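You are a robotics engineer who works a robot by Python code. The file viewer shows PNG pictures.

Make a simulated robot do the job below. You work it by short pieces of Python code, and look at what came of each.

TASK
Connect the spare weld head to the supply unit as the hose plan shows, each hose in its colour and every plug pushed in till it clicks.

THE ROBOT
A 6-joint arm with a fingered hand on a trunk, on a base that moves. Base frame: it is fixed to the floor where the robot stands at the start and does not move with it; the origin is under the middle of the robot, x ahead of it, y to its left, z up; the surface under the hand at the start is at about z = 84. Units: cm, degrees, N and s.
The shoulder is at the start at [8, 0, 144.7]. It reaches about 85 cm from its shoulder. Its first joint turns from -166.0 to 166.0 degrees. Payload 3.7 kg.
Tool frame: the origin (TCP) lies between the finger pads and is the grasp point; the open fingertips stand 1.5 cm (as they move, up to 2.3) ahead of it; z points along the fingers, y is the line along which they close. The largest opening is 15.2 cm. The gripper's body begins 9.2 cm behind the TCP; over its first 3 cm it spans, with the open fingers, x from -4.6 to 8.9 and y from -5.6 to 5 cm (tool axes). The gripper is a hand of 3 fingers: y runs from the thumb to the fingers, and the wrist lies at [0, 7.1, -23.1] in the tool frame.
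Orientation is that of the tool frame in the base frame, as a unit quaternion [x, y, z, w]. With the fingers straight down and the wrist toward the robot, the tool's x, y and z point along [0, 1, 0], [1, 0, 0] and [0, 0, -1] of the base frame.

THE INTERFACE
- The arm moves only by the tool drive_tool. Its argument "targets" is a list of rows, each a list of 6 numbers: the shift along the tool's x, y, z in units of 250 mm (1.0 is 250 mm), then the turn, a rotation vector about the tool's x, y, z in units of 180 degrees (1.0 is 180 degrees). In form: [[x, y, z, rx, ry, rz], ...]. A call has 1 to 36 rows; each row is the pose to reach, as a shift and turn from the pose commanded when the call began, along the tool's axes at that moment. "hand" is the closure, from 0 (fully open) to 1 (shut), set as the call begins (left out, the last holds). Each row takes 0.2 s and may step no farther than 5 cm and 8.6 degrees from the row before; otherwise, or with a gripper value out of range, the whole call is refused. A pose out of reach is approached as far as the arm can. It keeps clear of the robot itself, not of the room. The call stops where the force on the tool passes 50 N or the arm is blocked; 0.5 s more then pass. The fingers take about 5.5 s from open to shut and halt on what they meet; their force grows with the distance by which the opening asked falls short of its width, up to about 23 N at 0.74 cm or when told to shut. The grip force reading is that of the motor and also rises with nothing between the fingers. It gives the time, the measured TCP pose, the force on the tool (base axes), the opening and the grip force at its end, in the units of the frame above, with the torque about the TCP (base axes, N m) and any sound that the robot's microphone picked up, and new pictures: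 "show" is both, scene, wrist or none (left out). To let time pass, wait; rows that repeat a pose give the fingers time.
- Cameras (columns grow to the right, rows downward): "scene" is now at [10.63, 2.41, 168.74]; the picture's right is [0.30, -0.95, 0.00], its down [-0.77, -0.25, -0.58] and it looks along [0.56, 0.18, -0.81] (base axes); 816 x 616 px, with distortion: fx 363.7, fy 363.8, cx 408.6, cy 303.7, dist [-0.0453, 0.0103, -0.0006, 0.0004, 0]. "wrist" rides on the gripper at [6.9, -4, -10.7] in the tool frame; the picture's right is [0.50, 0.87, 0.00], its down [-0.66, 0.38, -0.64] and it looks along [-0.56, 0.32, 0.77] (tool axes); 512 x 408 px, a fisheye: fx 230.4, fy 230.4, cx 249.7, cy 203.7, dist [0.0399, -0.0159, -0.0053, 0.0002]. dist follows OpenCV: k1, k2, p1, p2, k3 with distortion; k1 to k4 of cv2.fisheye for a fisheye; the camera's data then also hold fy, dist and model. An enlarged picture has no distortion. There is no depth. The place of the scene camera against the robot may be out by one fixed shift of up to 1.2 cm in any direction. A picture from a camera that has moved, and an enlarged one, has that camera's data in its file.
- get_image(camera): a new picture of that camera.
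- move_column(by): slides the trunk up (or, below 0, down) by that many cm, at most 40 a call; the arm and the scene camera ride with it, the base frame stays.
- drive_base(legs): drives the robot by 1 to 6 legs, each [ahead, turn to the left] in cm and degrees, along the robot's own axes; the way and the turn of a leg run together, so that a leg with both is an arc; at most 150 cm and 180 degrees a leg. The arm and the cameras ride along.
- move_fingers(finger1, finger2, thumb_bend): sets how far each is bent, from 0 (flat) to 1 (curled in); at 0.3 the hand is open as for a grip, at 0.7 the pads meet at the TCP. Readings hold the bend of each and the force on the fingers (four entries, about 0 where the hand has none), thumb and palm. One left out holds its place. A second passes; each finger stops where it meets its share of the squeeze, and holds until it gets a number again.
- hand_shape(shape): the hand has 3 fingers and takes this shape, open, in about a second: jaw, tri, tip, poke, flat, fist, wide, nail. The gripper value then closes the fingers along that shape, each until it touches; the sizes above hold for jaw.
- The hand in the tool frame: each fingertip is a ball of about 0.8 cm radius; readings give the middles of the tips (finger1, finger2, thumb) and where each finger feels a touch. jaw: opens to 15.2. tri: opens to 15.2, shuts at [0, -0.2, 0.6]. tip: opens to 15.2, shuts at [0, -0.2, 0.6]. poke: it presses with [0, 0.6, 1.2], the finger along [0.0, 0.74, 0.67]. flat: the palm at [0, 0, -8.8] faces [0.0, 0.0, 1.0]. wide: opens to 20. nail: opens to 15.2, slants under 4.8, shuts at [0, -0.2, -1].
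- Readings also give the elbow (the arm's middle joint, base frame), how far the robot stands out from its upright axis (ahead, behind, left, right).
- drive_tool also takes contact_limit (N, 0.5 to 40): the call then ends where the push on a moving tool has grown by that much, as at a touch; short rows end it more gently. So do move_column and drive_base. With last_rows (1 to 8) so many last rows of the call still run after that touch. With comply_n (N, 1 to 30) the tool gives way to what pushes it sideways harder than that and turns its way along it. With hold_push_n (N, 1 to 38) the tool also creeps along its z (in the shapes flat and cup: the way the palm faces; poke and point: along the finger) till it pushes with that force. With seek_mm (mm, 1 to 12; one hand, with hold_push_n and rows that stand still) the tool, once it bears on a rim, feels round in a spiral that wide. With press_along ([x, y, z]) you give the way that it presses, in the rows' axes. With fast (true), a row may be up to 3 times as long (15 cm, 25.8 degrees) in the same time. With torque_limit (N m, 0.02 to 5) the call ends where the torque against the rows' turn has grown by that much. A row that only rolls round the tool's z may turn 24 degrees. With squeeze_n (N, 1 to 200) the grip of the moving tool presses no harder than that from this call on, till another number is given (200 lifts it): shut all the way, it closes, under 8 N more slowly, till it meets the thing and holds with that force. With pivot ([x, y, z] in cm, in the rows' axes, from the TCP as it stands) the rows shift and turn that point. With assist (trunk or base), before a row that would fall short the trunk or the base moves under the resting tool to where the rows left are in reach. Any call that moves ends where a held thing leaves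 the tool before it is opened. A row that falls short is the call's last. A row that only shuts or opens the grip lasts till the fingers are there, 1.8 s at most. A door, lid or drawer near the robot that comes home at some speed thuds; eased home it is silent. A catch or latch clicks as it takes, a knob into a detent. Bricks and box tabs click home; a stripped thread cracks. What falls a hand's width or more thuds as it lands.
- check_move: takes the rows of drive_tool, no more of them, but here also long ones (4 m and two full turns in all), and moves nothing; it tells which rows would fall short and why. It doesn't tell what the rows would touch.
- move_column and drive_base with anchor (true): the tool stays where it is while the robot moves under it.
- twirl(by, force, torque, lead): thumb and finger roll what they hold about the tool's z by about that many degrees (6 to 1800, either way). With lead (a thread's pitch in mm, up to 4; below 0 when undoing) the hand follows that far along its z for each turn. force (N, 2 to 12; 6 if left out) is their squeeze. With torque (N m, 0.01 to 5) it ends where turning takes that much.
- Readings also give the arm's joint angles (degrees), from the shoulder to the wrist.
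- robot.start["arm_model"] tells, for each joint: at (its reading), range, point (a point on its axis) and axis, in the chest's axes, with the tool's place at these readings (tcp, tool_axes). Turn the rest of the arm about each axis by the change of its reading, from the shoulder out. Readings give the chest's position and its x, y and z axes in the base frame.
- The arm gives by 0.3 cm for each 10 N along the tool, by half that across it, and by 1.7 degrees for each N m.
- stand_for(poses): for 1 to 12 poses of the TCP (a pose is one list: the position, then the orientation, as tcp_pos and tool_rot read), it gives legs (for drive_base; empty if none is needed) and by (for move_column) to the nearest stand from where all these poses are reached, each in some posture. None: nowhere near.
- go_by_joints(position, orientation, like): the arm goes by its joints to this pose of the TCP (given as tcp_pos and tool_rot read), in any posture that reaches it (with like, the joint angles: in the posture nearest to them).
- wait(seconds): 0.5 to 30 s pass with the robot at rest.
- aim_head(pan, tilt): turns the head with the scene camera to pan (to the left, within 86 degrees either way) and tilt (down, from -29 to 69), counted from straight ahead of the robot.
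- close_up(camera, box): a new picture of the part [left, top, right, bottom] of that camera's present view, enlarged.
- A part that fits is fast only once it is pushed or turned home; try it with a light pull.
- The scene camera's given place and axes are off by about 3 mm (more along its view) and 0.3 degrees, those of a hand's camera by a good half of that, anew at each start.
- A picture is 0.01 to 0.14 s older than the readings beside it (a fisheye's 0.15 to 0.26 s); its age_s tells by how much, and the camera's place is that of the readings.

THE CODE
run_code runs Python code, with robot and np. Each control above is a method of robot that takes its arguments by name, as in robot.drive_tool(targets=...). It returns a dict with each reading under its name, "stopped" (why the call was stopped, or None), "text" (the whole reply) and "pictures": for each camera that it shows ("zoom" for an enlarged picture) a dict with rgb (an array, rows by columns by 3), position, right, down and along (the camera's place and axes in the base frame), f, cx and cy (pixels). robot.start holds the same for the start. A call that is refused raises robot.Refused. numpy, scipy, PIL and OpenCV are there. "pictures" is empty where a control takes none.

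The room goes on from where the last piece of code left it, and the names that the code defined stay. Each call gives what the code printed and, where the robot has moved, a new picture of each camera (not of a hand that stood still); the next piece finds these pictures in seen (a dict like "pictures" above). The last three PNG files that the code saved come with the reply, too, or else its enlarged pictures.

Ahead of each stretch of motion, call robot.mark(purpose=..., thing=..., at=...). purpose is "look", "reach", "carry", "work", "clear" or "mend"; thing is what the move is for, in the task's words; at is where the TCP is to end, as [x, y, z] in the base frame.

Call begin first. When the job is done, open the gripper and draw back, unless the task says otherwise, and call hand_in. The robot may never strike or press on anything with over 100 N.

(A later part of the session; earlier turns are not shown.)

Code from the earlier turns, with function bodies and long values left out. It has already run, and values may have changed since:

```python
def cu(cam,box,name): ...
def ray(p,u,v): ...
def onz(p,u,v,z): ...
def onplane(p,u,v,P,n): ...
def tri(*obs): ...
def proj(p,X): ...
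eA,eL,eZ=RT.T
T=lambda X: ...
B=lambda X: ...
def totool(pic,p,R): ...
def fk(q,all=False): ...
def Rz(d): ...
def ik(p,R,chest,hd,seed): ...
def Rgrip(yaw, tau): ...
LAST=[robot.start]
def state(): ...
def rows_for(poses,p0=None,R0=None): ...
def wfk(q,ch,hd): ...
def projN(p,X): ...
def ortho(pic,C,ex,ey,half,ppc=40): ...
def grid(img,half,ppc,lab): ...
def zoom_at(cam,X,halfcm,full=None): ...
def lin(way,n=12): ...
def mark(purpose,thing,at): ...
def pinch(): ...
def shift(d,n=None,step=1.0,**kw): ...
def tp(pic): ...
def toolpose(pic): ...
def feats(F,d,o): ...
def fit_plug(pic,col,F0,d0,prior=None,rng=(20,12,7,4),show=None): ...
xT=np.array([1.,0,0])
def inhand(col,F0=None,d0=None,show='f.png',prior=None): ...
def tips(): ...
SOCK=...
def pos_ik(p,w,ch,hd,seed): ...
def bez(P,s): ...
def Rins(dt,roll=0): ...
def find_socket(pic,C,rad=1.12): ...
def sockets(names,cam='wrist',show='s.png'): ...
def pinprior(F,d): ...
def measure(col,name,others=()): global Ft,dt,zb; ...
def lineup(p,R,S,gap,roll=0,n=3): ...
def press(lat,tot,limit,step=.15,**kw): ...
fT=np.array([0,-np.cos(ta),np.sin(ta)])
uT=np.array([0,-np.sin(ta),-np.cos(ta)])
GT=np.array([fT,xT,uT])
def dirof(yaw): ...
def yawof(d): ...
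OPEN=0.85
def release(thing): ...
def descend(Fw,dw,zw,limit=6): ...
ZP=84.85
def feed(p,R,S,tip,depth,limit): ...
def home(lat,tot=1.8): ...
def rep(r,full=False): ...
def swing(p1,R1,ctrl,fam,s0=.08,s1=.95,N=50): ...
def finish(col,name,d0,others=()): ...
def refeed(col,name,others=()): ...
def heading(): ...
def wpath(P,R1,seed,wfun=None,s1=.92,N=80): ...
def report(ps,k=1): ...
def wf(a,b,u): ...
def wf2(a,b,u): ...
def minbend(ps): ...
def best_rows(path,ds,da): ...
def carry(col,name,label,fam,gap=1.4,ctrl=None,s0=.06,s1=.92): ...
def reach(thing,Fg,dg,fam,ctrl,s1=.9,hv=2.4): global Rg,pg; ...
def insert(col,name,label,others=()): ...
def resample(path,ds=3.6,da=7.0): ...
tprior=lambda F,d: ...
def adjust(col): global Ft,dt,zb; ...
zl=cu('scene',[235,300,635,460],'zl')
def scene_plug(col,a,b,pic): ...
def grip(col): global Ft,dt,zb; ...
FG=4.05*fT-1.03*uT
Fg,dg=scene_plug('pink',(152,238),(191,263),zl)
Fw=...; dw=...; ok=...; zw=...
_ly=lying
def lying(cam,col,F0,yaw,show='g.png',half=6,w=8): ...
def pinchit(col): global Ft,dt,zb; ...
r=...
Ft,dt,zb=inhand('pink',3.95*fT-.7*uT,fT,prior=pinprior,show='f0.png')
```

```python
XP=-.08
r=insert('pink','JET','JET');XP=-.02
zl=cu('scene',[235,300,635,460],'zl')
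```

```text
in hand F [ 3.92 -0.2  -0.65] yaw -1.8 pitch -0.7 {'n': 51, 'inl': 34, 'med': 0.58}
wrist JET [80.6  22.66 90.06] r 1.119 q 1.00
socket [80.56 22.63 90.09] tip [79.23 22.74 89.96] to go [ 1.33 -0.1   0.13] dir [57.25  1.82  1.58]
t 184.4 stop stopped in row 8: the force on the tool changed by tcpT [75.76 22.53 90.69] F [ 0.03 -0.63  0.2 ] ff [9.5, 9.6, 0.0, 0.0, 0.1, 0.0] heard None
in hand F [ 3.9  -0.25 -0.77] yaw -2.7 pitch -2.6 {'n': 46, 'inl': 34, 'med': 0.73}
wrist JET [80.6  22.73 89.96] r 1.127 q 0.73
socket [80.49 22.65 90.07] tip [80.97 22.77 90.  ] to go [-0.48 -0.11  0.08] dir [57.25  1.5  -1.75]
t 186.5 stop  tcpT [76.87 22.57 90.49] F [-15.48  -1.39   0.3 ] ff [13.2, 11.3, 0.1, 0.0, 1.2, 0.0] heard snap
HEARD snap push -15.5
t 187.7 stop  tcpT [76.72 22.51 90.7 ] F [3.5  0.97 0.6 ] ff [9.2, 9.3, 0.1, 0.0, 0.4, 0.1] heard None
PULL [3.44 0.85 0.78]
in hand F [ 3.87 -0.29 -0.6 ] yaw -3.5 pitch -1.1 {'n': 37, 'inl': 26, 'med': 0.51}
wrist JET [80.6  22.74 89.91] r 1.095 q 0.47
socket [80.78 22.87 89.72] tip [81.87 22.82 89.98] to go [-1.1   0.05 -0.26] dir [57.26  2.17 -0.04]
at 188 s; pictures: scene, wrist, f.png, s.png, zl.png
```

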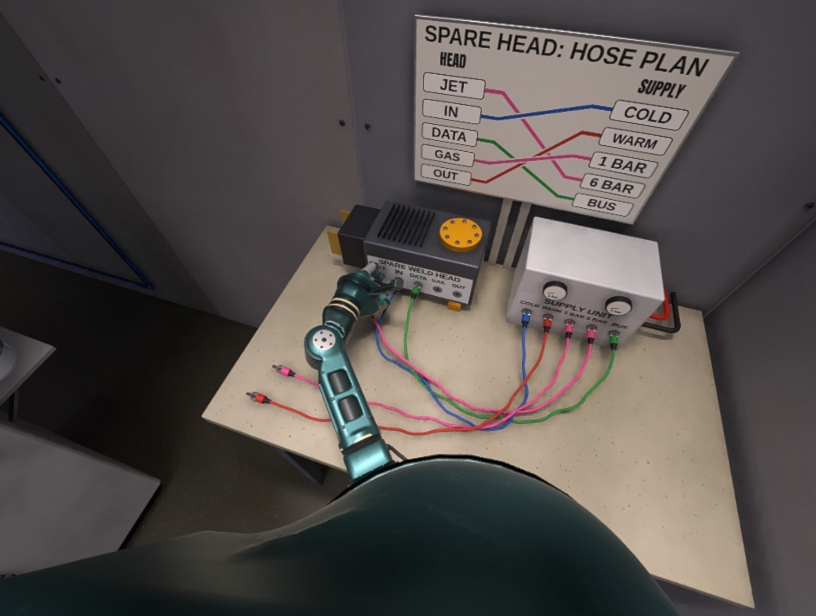

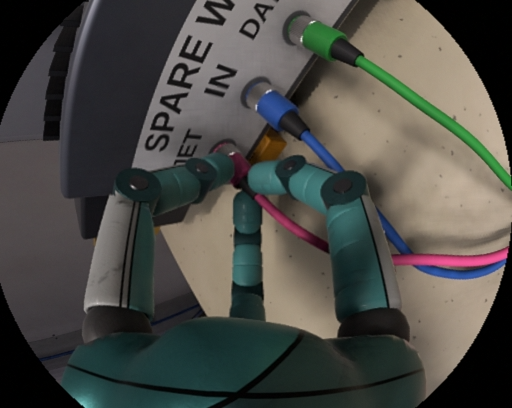

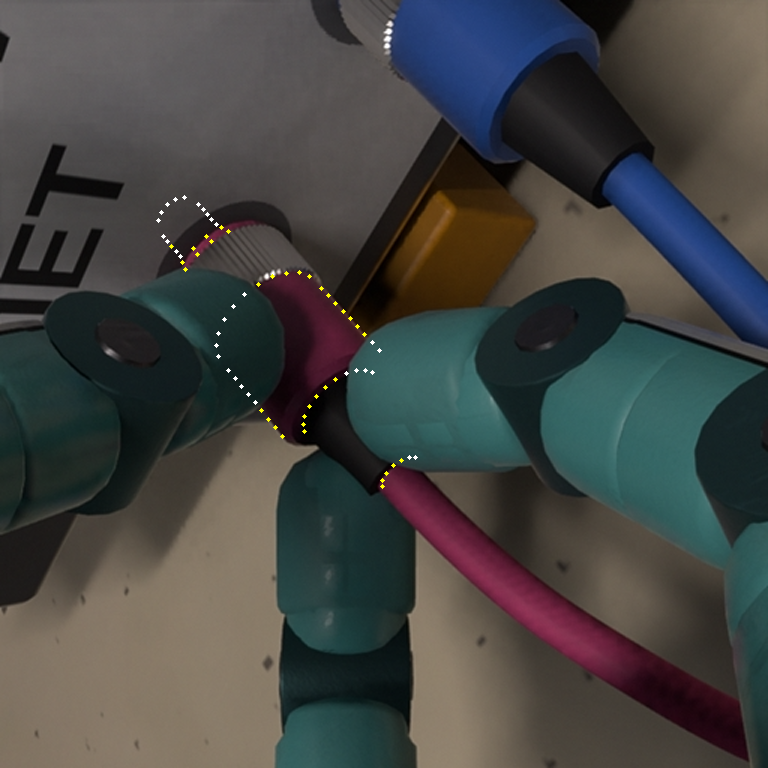

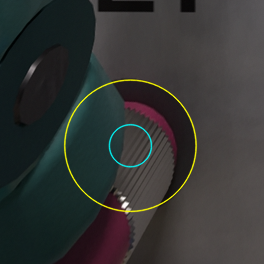

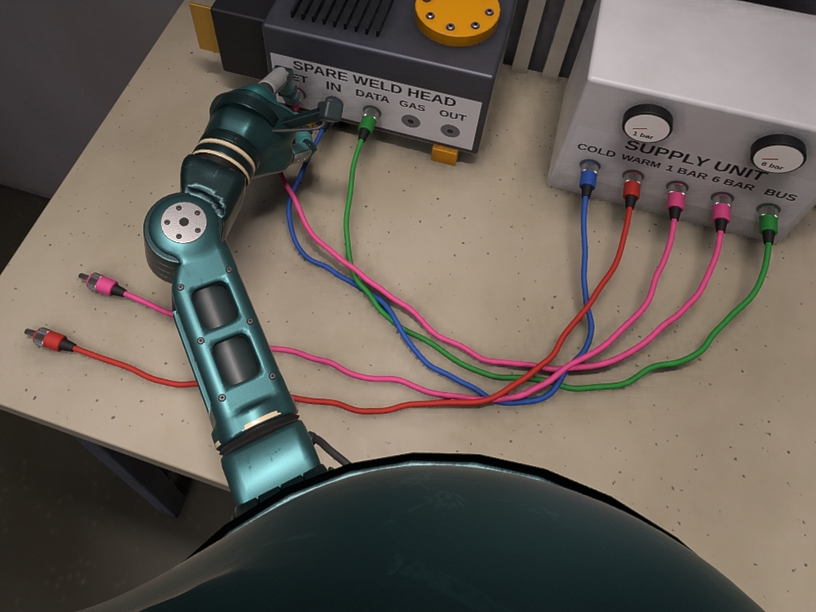

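```python
Fg,dg=scene_plug('red',(26,330),(75,347),zl);Fg=Fg-B([.2,0,0])
release('pink hose plug in JET');ok=False
if reach('red hose, left plug',Fg,dg,1,lambda p,ph:[p-eA*4+eZ*3+eL*5,ph+eZ*6+eA*6+eL*1]):
    Fw,dw,zw=lying('wrist','red',Fg,yawof(dg),half=5);print(T(Fw))
    if np.linalg.norm(Fw-Fg)<.8: ok=grip('red')
print(ok)
```

```text
scene red F [46.06 38.41 84.85] yaw 88.8 pitch -1.3 {'n': 70, 'inl': 53, 'med': 0.58}
t 189.1 stop  tcpT [75.79 22.64 93.32] F [ 0.47 -0.55  0.3 ] ff [0.0, 0.0, 0.0, 0.0, 0.0, 0.1] heard None
q [-45.  13.   0.  93. 104.  48.  68.] 0.0 -> [-35.  -6.   0. 109.  80. -55. 106.] 0.0 min elbow z 96.8 min j2 -9
rows 15 min bend 2.9
t 192.5 stop  tcpT [46.49 34.8  87.96] F [ 0.08  1.02 -1.2 ] ff [0.0, 0.0, 0.1, 0.1, 0.1, 0.0] heard None
[-38.4, -9.0, 0.0, 108.3, 82.2, -50.8, 101.8]
wrist red F [46.75 38.71 84.82] yaw 88.8 pitch -0.7 {'n': 53, 'inl': 43, 'med': 0.29}
[46.75 38.71 84.82]
t 194.2 stop  tcpT [46.53 34.68 86.07] F [0.18 0.26 1.7 ] ff [0.3, 1.1, 0.1, 0.0, 0.1, 0.0] heard None
in hand F [ 4.   -0.04 -1.11] yaw -1.3 pitch -1.6 {'n': 64, 'inl': 48, 'med': 0.55}
t 195.1 stop  tcpT [46.59 34.78 85.94] F [-0.62  0.39  0.1 ] ff [8.6, 8.1, 0.0, 0.0, 0.0, 0.0] heard None
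tips [array([-0.13,  0.55, -0.32]), array([-0.12, -1.28, -0.95]), array([1.61, 0.  , 0.97])]
in hand F [ 3.83 -0.46 -0.73] yaw -7.3 pitch -3.0 {'n': 45, 'inl': 32, 'med': 0.47}
True
at 195 s; pictures: scene, wrist, g.png, f.png
```

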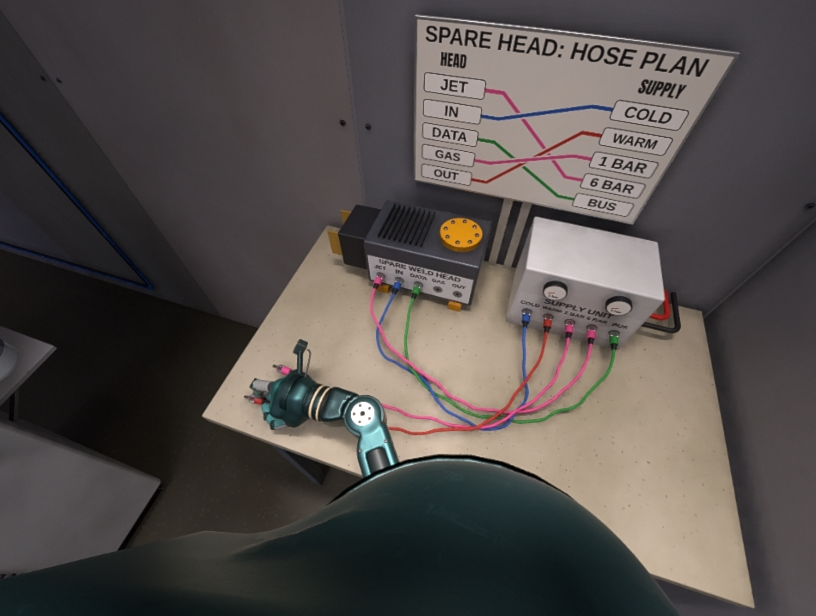

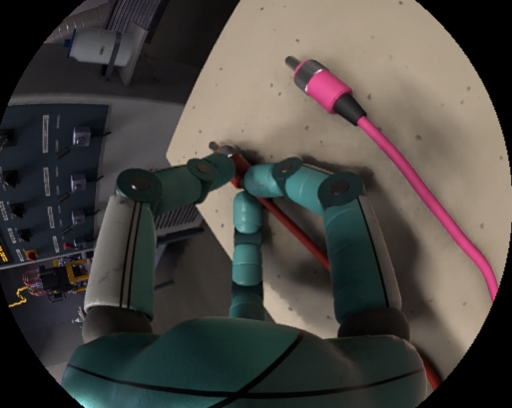

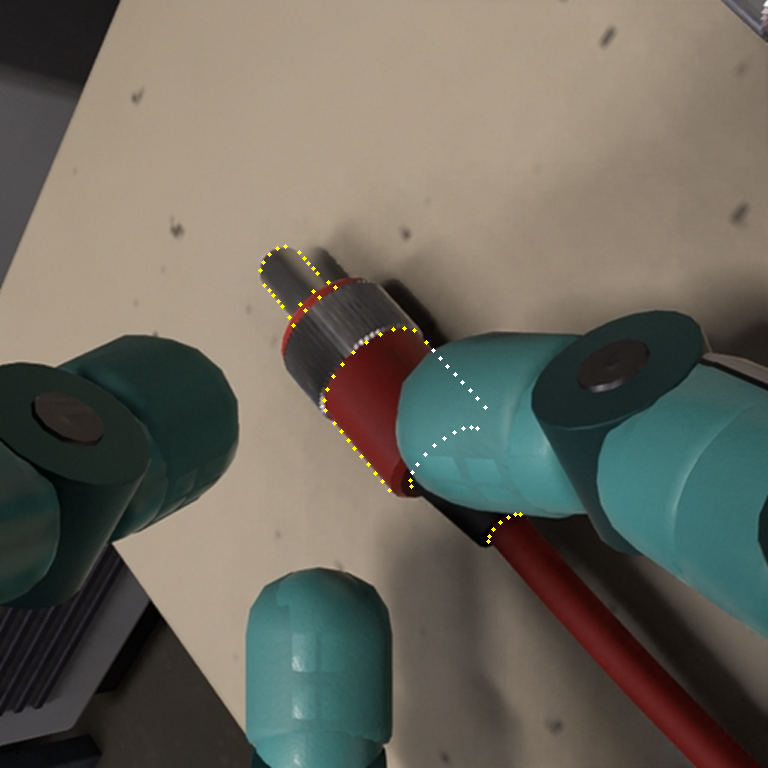

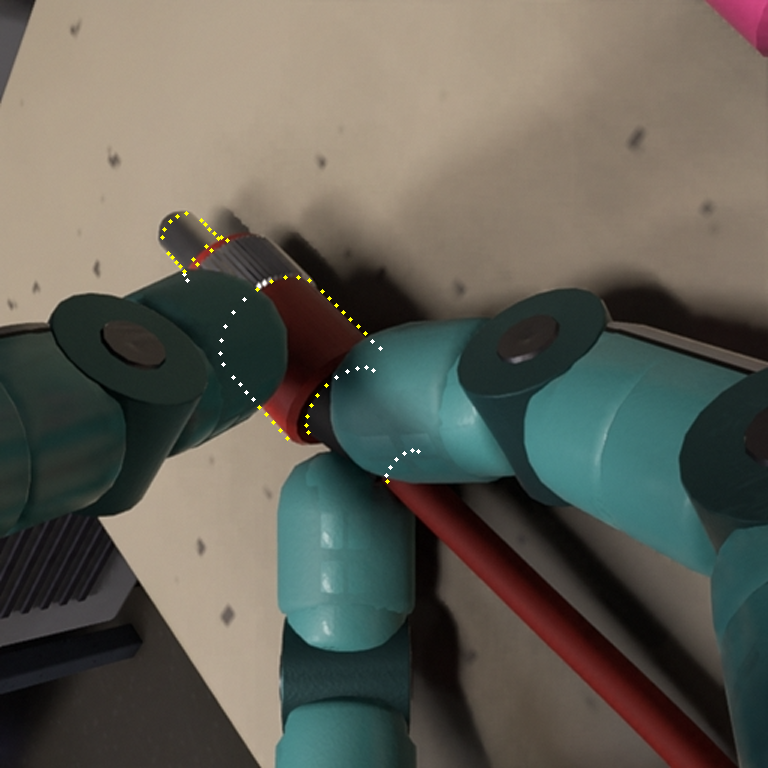

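```python
print([None if t is None else GT@np.array(t) for t in LAST[0]['touch']])
F_,d_,_=inhand('red',show='f0.png');print(GT@(F_-4*d_))
F_,d_,_=inhand('red',prior=lambda F,d:np.array([(uT@F+1.05)*15]));print(GT@(F_-4*d_))
```

```text
[array([ 0.33,  0.12, -1.04]), array([ 0.1 , -0.78, -0.94]), None]
in hand F [ 3.91 -0.53 -0.83] yaw -7.9 pitch -3.8 {'n': 43, 'inl': 32, 'med': 0.5}
[-0.05  0.01 -0.57]
in hand F [ 4.19 -0.7  -1.05] yaw -6.0 pitch -1.2 {'n': 43, 'inl': 27, 'med': 0.64}
[ 0.21 -0.28 -0.96]
at 195 s; pictures: f0.png, f.png
```

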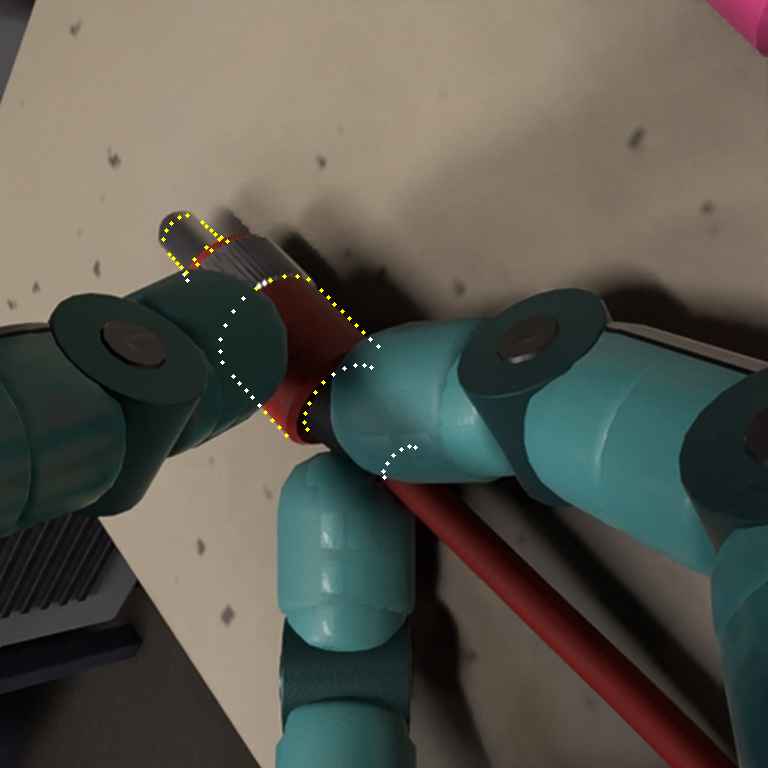

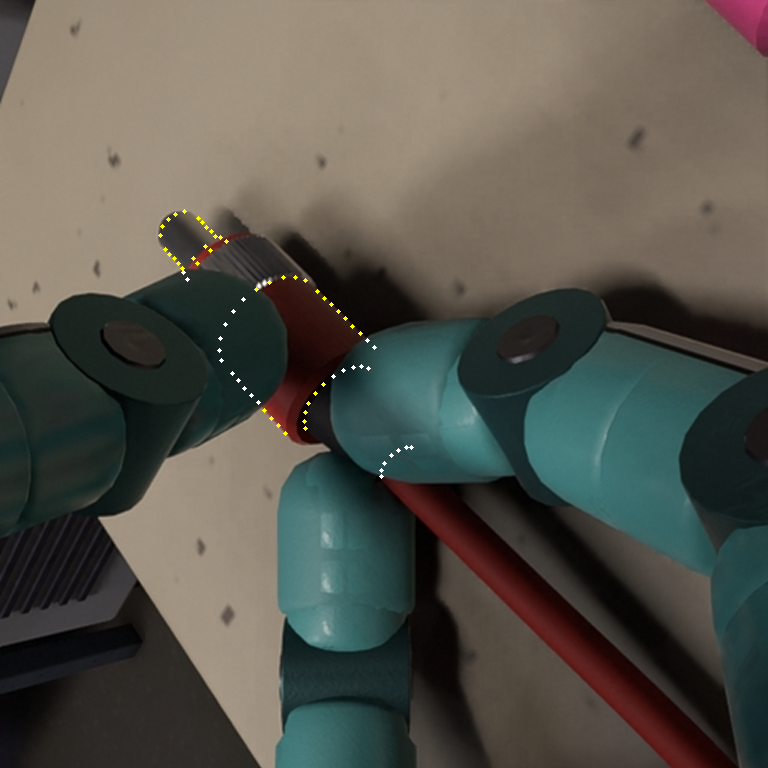

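```python
p,R=state()[:2];d=R@(-.15*xT)-eZ*.12;R2=Rz(3)@R
mark('mend','red hose, left plug',p+d)
r=rep(robot.drive_tool(targets=rows_for([(p+eZ*.15,R),(p+eZ*.3,R),(p+eZ*.3+d*[1,1,0],R2),(p+d+eZ*.1,R2),(p+d,R2)]),hand=OPEN));tips()
Ft,dt,zb=inhand('red',F_,d_,prior=tprior,show='f0.png');g=GT@Ft;ok=False
if 3.65<g[0]<4.35 and min(r['finger forces'][:2])>1: ok=pinchit('red')
print(ok)
```

```text
t 196.2 stop  tcpT [46.49 34.89 86.03] F [0.15 0.16 2.5 ] ff [0.8, 1.7, 0.0, 0.1, 0.0, 0.0] heard None
tips [array([-0.23,  1.75, -1.16]), array([-0.14, -1.65, -1.19]), array([ 1.69, -0.01,  1.09])]
in hand F [ 3.9   0.22 -1.13] yaw -0.4 pitch -2.1 {'n': 68, 'inl': 48, 'med': 0.44}
False
at 196 s; pictures: scene, wrist, f0.png
```

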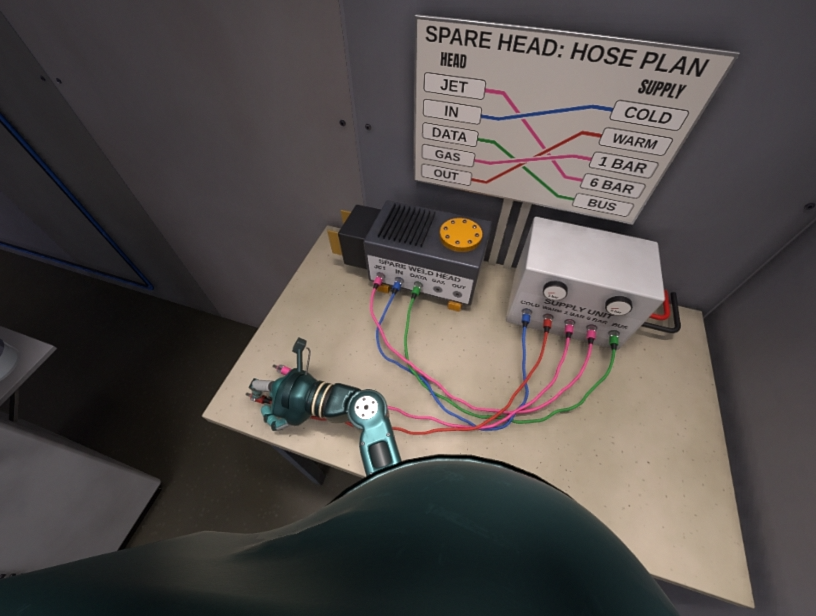

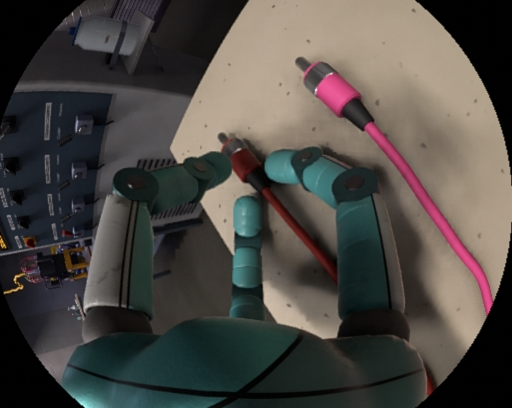

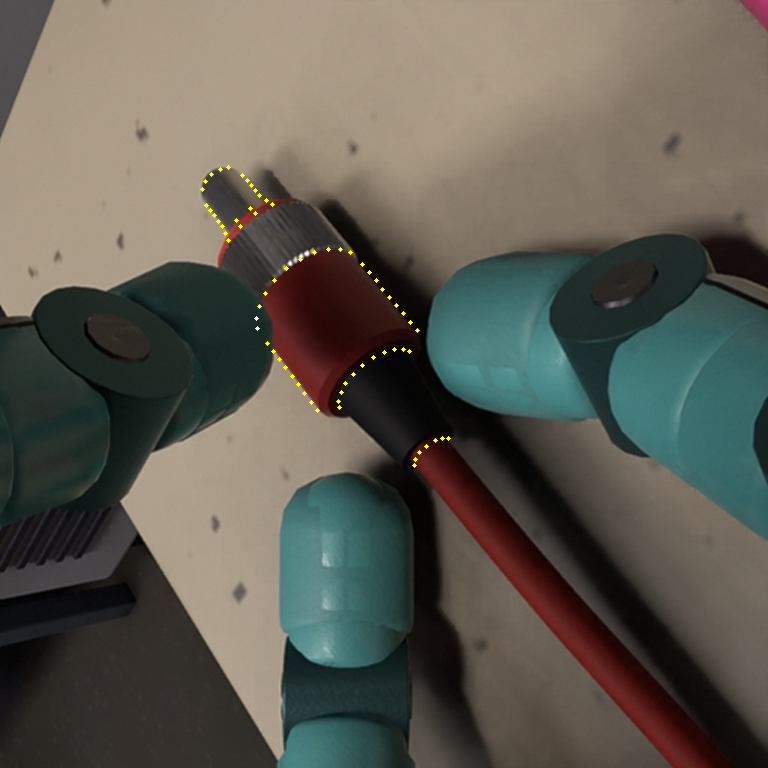

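```python
def pinchit(col):
    global Ft,dt,zb,XP
    r=rep(robot.move_fingers(finger1=0.695,finger2=0.695,thumb_bend=0.655));tips()
    r=rep(robot.move_fingers(finger1=0.785,finger2=0.785));tips()
    XP=-.02+.7*(r['fingertips'][0][0]+r['fingertips'][1][0])/2
    Ft,dt,zb=inhand(col,(fT@Ft)*fT-.9*uT,fT,prior=pinprior);return min(r['finger forces'][:2])>6 and dt@fT>.995
r=rep(shift(-eZ*.15,n=1))
ok=pinchit('red');print(ok,XP)
```

```text
t 196.9 stop  tcpT [46.5  34.71 85.96] F [1.2  0.91 3.1 ] ff [2.7, 0.7, 0.0, 0.0, 0.1, 0.0] heard None
t 197.8 stop  tcpT [46.57 34.64 85.89] F [0.67 0.54 1.2 ] ff [3.1, 2.2, 0.1, 0.0, 0.0, 0.1] heard None
tips [array([ 0.15,  1.14, -0.94]), array([ 0.12, -1.17, -0.95]), array([1.53, 0.05, 0.97])]
t 198.7 stop  tcpT [46.48 34.7  85.83] F [-0.01  0.32  0.4 ] ff [7.5, 7.5, 0.0, 0.0, 0.1, 0.0] heard None
tips [array([ 0.11,  1.04, -0.86]), array([ 0.08, -1.12, -0.8 ]), array([1.53, 0.05, 0.97])]
in hand F [ 4.37 -0.21 -1.  ] yaw -2.4 pitch -1.1 {'n': 54, 'inl': 36, 'med': 0.61}
True -0.04800000000000002
at 199 s; pictures: scene, wrist, f.png
```

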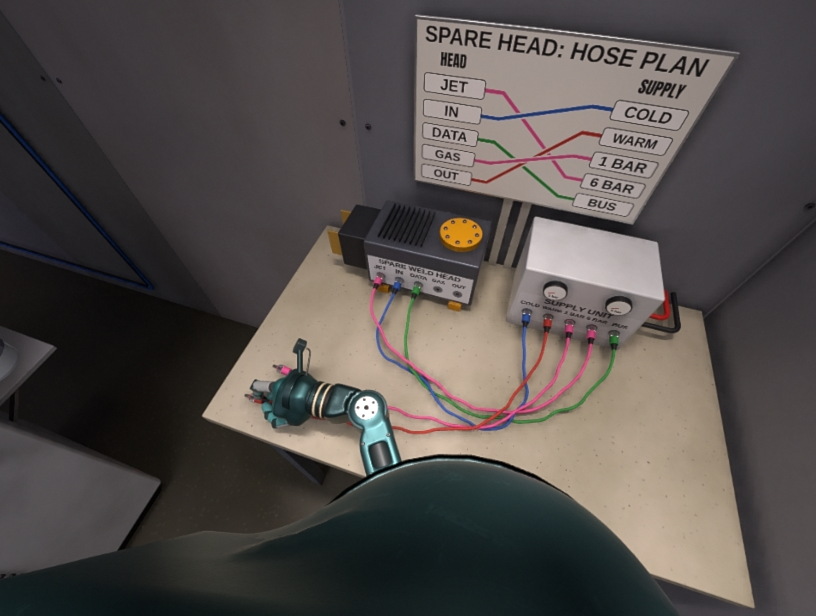

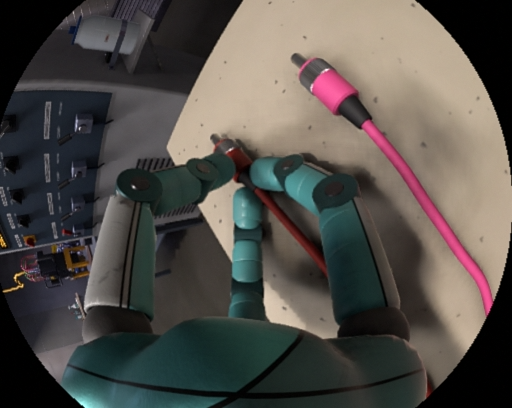

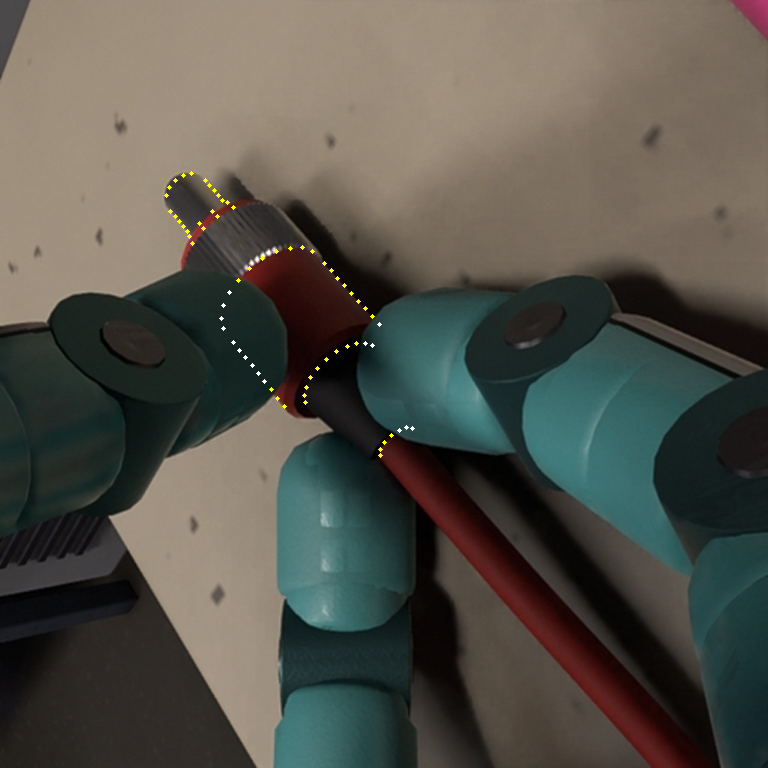

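```python
if carry('red','OUT','OUT',1,ctrl=lambda p,p1:[p+eZ*15+eA*14-eL*3,p1-eA*4+eZ*9+eL*7],s0=.16,s1=.96):
    p,R,S,tip=measure('red','OUT')
```

```text
q [-25.   0.   0. 106.  83. -68. 108.] 0.0 -> [-20.  -7.   0. 113. 123.  27.  54.] 0.0 min elbow z 96.8 min j2 -15
rows 22 min bend 3.5
t 203.6 stop  tcpT [73.38  4.16 90.9 ] F [-0.16  0.15 -0.7 ] ff [7.4, 7.4, 0.0, 0.0, 0.1, 0.0] heard None
[-17.8, -6.9, 0.0, 111.3, 122.2, 23.7, 54.7]
in hand F [ 4.35 -0.19 -0.91] yaw -2.0 pitch -0.4 {'n': 53, 'inl': 46, 'med': 0.42}
wrist OUT [80.5   4.31 90.03] r 1.119 q 0.94
socket [80.45  4.29 90.07] tip [79.05  4.19 90.12] to go [ 1.4   0.09 -0.05] dir [57.29 -0.33  0.75]
at 204 s; pictures: scene, wrist, f.png, s.png
```

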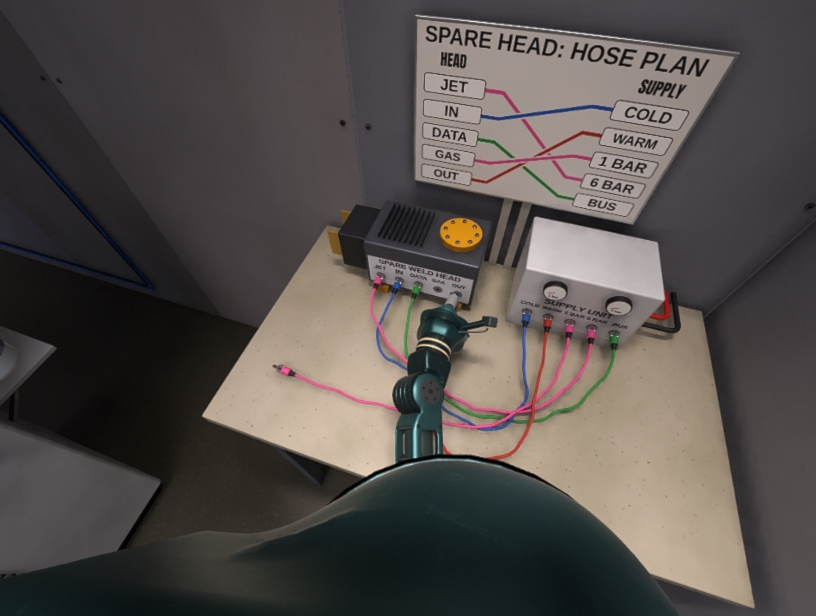

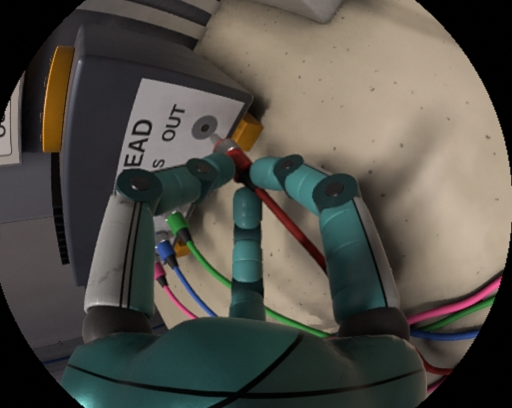

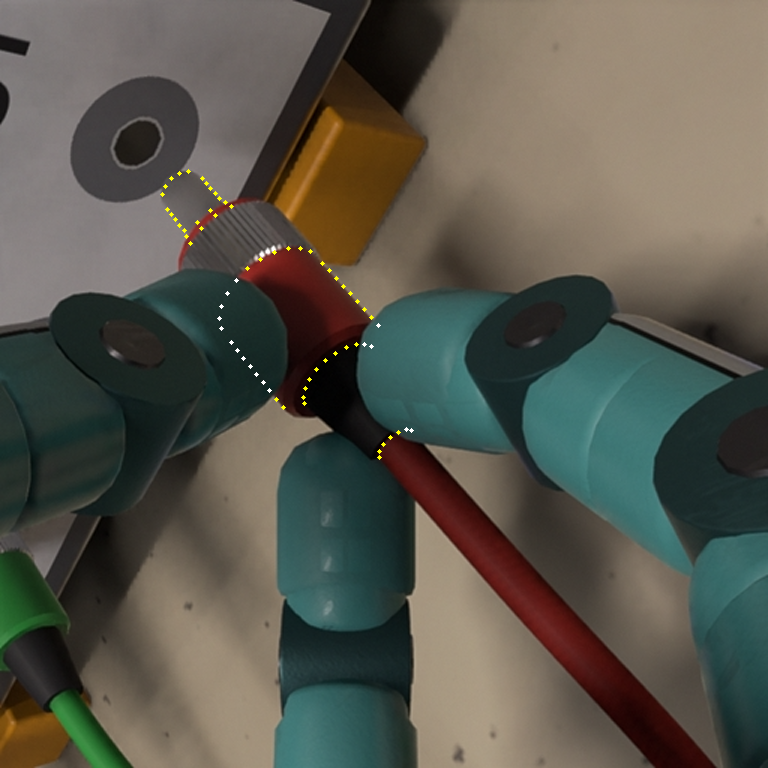

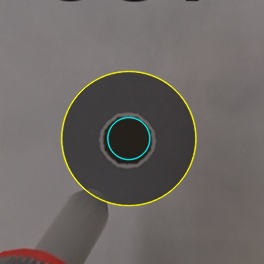

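```python
r=insert('red','OUT','OUT')
zl=cu('scene',[235,300,635,460],'zl')
```

```text
in hand F [ 4.35 -0.19 -0.92] yaw -2.0 pitch -0.6 {'n': 53, 'inl': 46, 'med': 0.33}
wrist OUT [80.5   4.31 90.03] r 1.119 q 0.94
socket [80.45  4.29 90.07] tip [79.06  4.2  90.11] to go [ 1.39  0.09 -0.04] dir [57.3  -0.25  0.61]
t 205.8 stop stopped in row 8: the force on the tool changed by tcpT [75.11  4.29 90.87] F [ 0.1  0.7 -0.4] ff [7.7, 7.5, 0.1, 0.1, 0.0, 0.1] heard None
in hand F [ 4.29 -0.11 -1.01] yaw -0.8 pitch -2.6 {'n': 48, 'inl': 34, 'med': 0.51}
wrist OUT [80.5   4.36 89.93] r 1.132 q 0.80
socket [80.33  4.26 90.09] tip [80.75  4.26 90.01] to go [-0.42  0.    0.08] dir [57.26 -1.39 -1.57]
t 208.1 stop  tcpT [76.27  4.37 90.91] F [-13.75   0.3    0.  ] ff [9.5, 9.9, 0.0, 0.0, 0.0, 0.1] heard snap
HEARD snap push -13.7
t 209.4 stop  tcpT [76.12  4.15 90.87] F [2.42 0.45 0.8 ] ff [7.5, 8.1, 0.1, 0.0, 0.0, 0.1] heard None
PULL [1.35 0.71 0.49]
in hand F [ 4.32 -0.21 -1.01] yaw -2.3 pitch -1.6 {'n': 39, 'inl': 34, 'med': 0.39}
wrist OUT [80.5   4.4  89.86] r 1.154 q 0.53
socket [80.15  4.17 90.22] tip [81.77  4.29 89.88] to go [-1.62 -0.12  0.34] dir [57.3   0.05 -0.57]
at 209 s; pictures: scene, wrist, f.png, s.png, zl.png
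```

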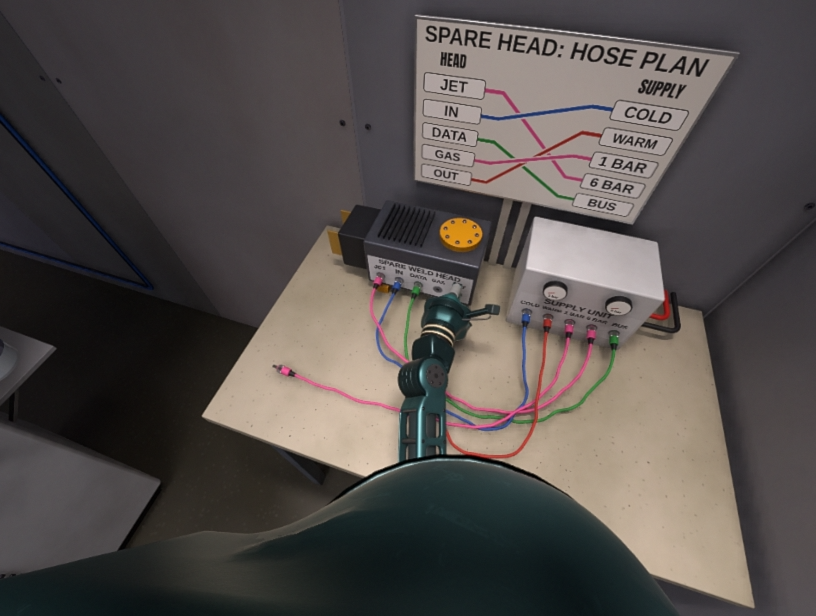

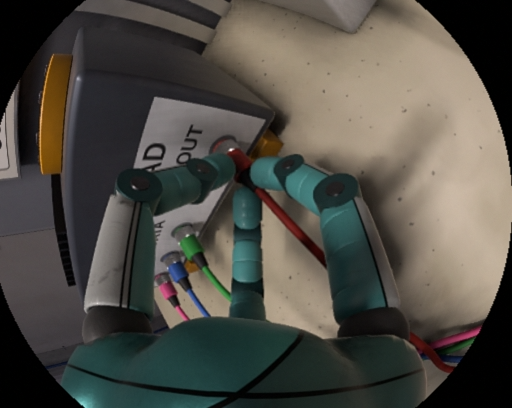

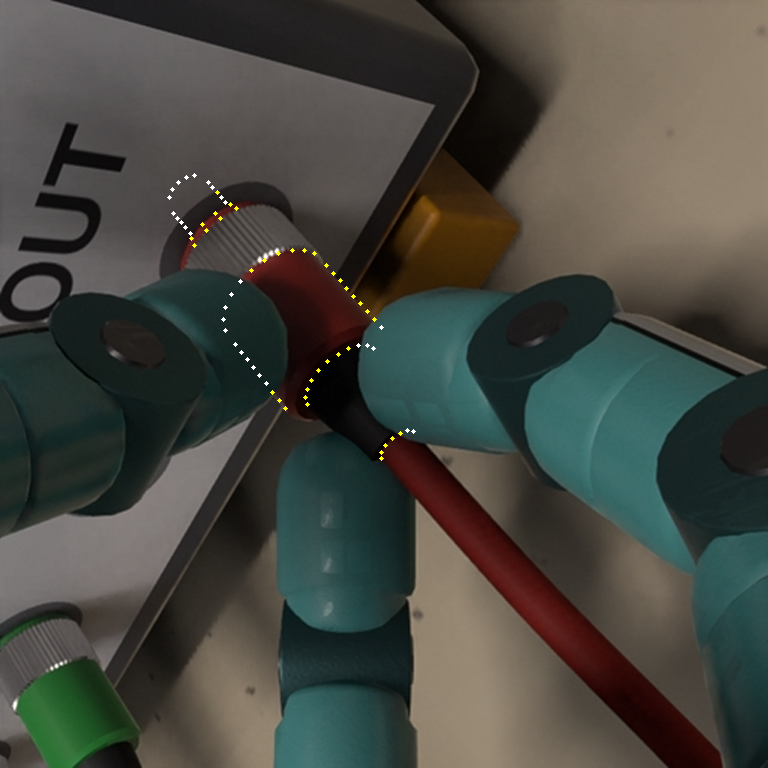

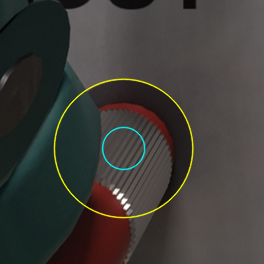

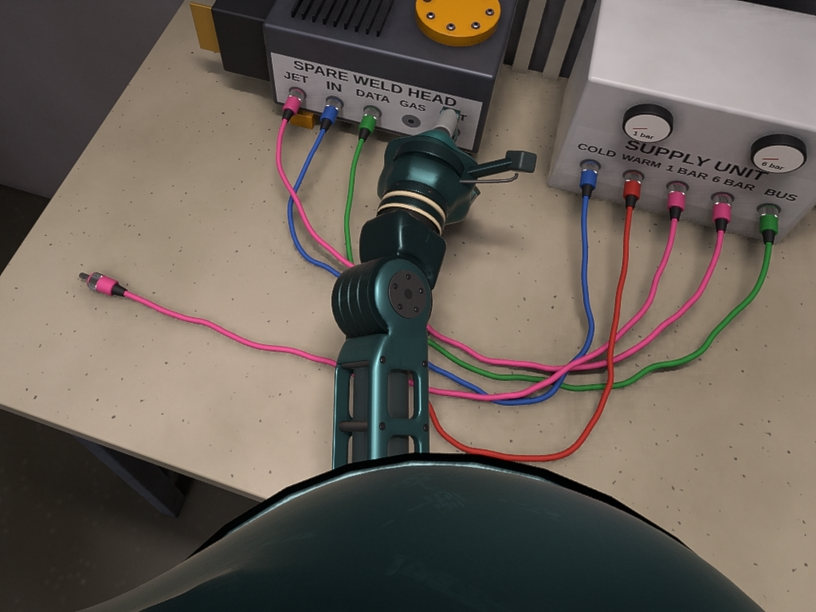

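```python
Fg,dg=scene_plug('pink',(80,275),(125,294),zl)
FG=4.05*fT-.98*uT
release('red hose plug in OUT');ok=False
if reach('near pink hose, left plug',Fg,dg,1,lambda p,ph:[p-eA*2+eZ*4+eL*11,ph+eZ*7+eA*7-eL*1]):
    Fw,dw,zw=lying('wrist','pink',Fg,yawof(dg),half=5);print(T(Fw))
    if np.linalg.norm(Fw-Fg)<.8: ok=grip('pink')
print(ok)
```

```text
scene pink F [53.1  36.37 84.84] yaw 85.4 pitch -0.8 {'n': 70, 'inl': 52, 'med': 0.47}
t 210.8 stop  tcpT [75.27  4.19 93.8 ] F [0.61 0.66 0.4 ] ff [0.0, 0.0, 0.0, 0.0, 0.0, 0.1] heard None
q [-19.  -2.   0. 114. 132.  29.  43.] 0.0 -> [-24.   0.   0. 103.  83. -62. 105.] 0.0 min elbow z 96.7 min j2 -11
rows 15 min bend 3.7
t 214.6 stop  tcpT [53.25 32.43 88.1 ] F [-0.32 -0.74  0.5 ] ff [0.0, 0.1, 0.1, 0.0, 0.1, 0.0] heard None
[-27.7, -2.8, 0.0, 102.2, 84.0, -58.4, 101.5]
wrist pink F [53.63 36.78 84.78] yaw 85.4 pitch -0.7 {'n': 57, 'inl': 43, 'med': 0.38}
[53.65 36.75 84.82]
t 216.5 stop  tcpT [53.4  32.77 85.95] F [-0.82  0.76  1.8 ] ff [0.7, 2.0, 0.0, 0.0, 0.0, 0.1] heard None
in hand F [ 4.01 -0.01 -1.12] yaw -0.2 pitch -1.0 {'n': 64, 'inl': 51, 'med': 0.38}
t 217.6 stop  tcpT [53.56 32.71 85.86] F [0.18 0.26 0.3 ] ff [2.0, 2.3, 0.0, 0.1, 0.0, 0.0] heard None
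tips [array([ 0.1 ,  1.31, -1.01]), array([ 0.19, -1.02, -0.97]), array([1.56, 0.02, 0.95])]
t 218.5 stop  tcpT [53.56 32.72 85.84] F [ 0.3 -0.4 -0.2] ff [7.1, 7.0, 0.1, 0.0, 0.1, 0.0] heard None
tips [array([ 0.17,  1.13, -0.91]), array([ 0.19, -1.02, -0.97]), array([1.56, 0.02, 0.95])]
in hand F [ 4.2   0.3  -1.04] yaw 4.3 pitch -0.8 {'n': 56, 'inl': 41, 'med': 0.54}
True
at 219 s; pictures: scene, wrist, g.png, f.png
```

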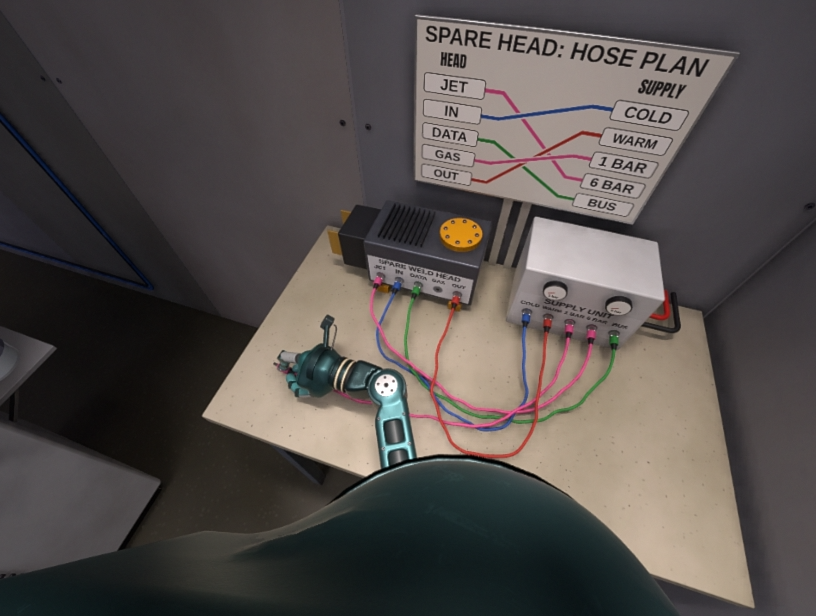

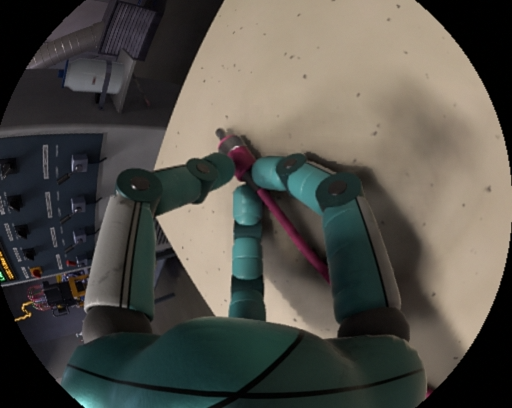

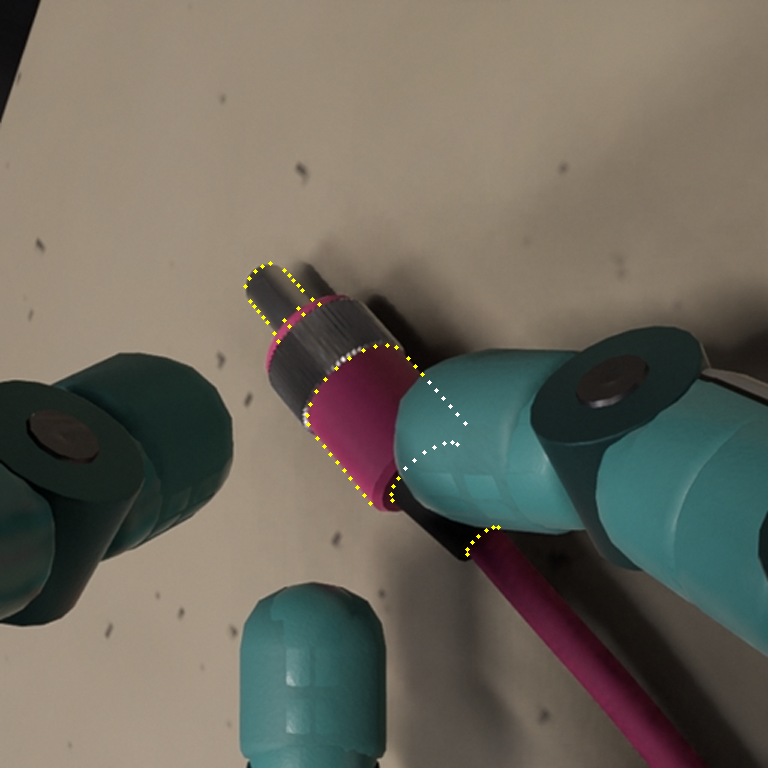

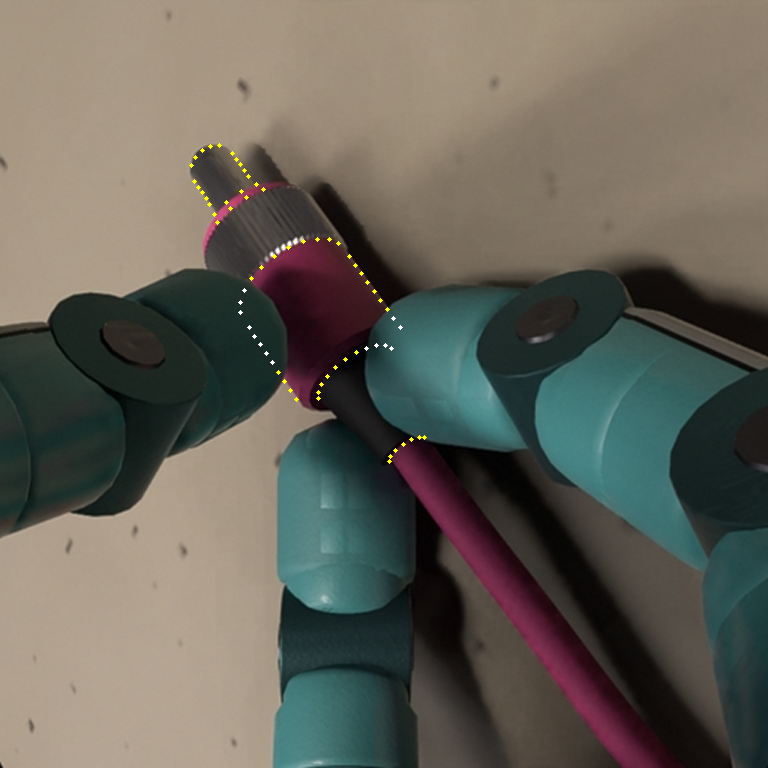

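```python
if carry('pink','GAS','GAS',1,ctrl=lambda p,p1:[p+eZ*14+eA*10-eL*3,p1-eA*4+eZ*9+eL*4],s0=.14,s1=.94):
    p,R,S,tip=measure('pink','GAS')
```

```text
q [-21.   2.   0. 102.  83. -65. 106.] 0.0 -> [-24.  -5.   0. 113. 129.  26.  47.] 0.0 min elbow z 96.8 min j2 -13
rows 20 min bend 2.5
t 223.0 stop  tcpT [73.41  9.05 90.81] F [ 0.13  1.52 -0.3 ] ff [6.9, 6.7, 0.0, 0.0, 0.0, 0.0] heard None
[-22.2, -5.1, 0.0, 110.0, 127.4, 22.8, 50.3]
in hand F [ 4.22  0.39 -0.98] yaw 5.6 pitch 0.9 {'n': 54, 'inl': 39, 'med': 0.47}
wrist GAS [80.53  8.68 89.97] r 1.110 q 1.00
socket [80.58  8.71 89.93] tip [79.16  8.83 89.94] to go [ 1.41 -0.12 -0.01] dir [57.26 -1.38  1.46]
at 223 s; pictures: scene, wrist, f.png, s.png
```

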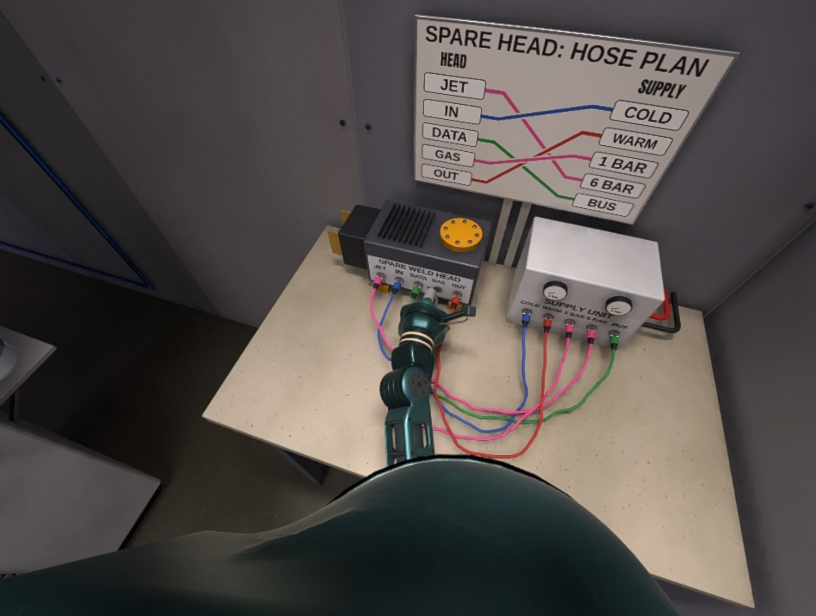

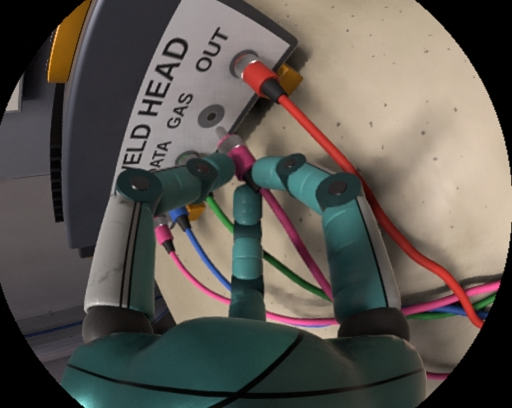

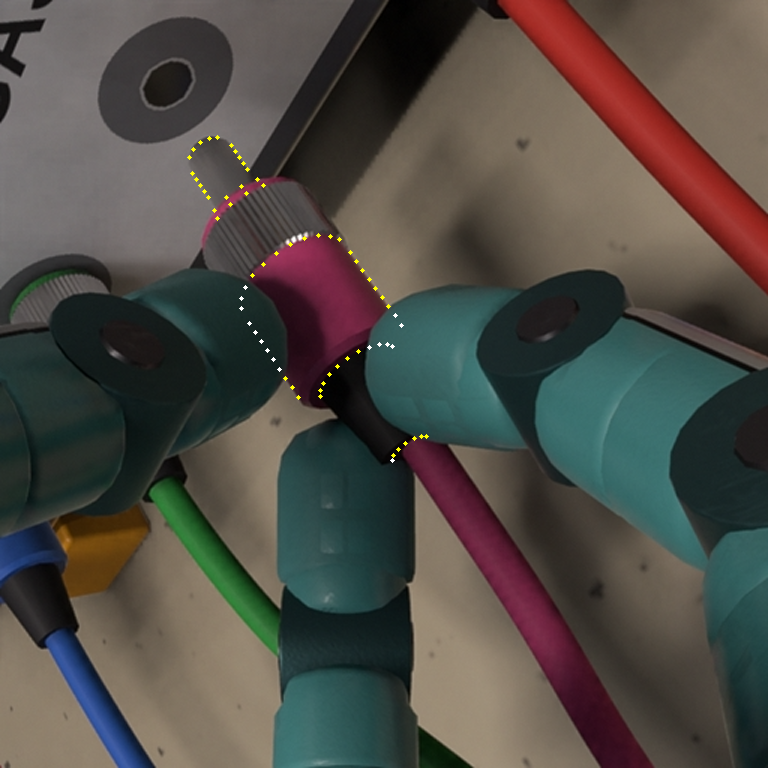

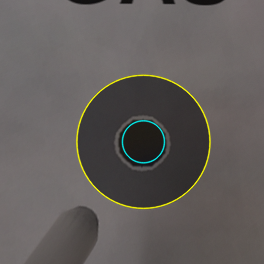

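```python
r=insert('pink','GAS','GAS')
```

```text
in hand F [ 4.22  0.39 -0.98] yaw 5.6 pitch 0.9 {'n': 54, 'inl': 42, 'med': 0.49}
wrist GAS [80.53  8.68 89.97] r 1.110 q 1.00
socket [80.58  8.71 89.93] tip [79.16  8.83 89.94] to go [ 1.41 -0.12 -0.01] dir [57.27 -1.39  1.41]
t 225.4 stop stopped in row 8: the force on the tool changed by tcpT [75.43  8.82 91.16] F [-1.14  0.01 -0.4 ] ff [6.6, 6.9, 0.0, 0.0, 0.0, 0.0] heard None
in hand F [ 4.17  0.26 -1.05] yaw 3.8 pitch -0.9 {'n': 51, 'inl': 32, 'med': 0.77}
wrist GAS [80.53  9.06 89.82] r 1.139 q 0.82
socket [80.31  8.9  90.06] tip [80.75  8.96 90.02] to go [-0.44 -0.06  0.04] dir [57.26  1.72 -1.29]
t 227.9 stop  tcpT [76.59  8.79 91.  ] F [-15.44  -0.88   0.6 ] ff [11.7, 8.6, 0.0, 0.0, 0.1, 0.0] heard snap
HEARD snap push -15.4
t 229.0 stop  tcpT [76.34  8.9  90.91] F [3.53 1.8  0.4 ] ff [7.0, 7.5, 0.1, 0.1, 0.0, 0.0] heard None
PULL [3.2  0.46 0.98]
in hand F [ 4.07  0.26 -0.77] yaw 3.8 pitch 0.1 {'n': 41, 'inl': 28, 'med': 0.63}
wrist GAS [80.53  8.86 90.04] r 1.122 q 0.67
socket [80.47  8.82 90.11] tip [81.8   8.88 90.13] to go [-1.33 -0.07 -0.02] dir [57.28  1.57 -0.13]
at 229 s; pictures: scene, wrist, f.png, s.png
```

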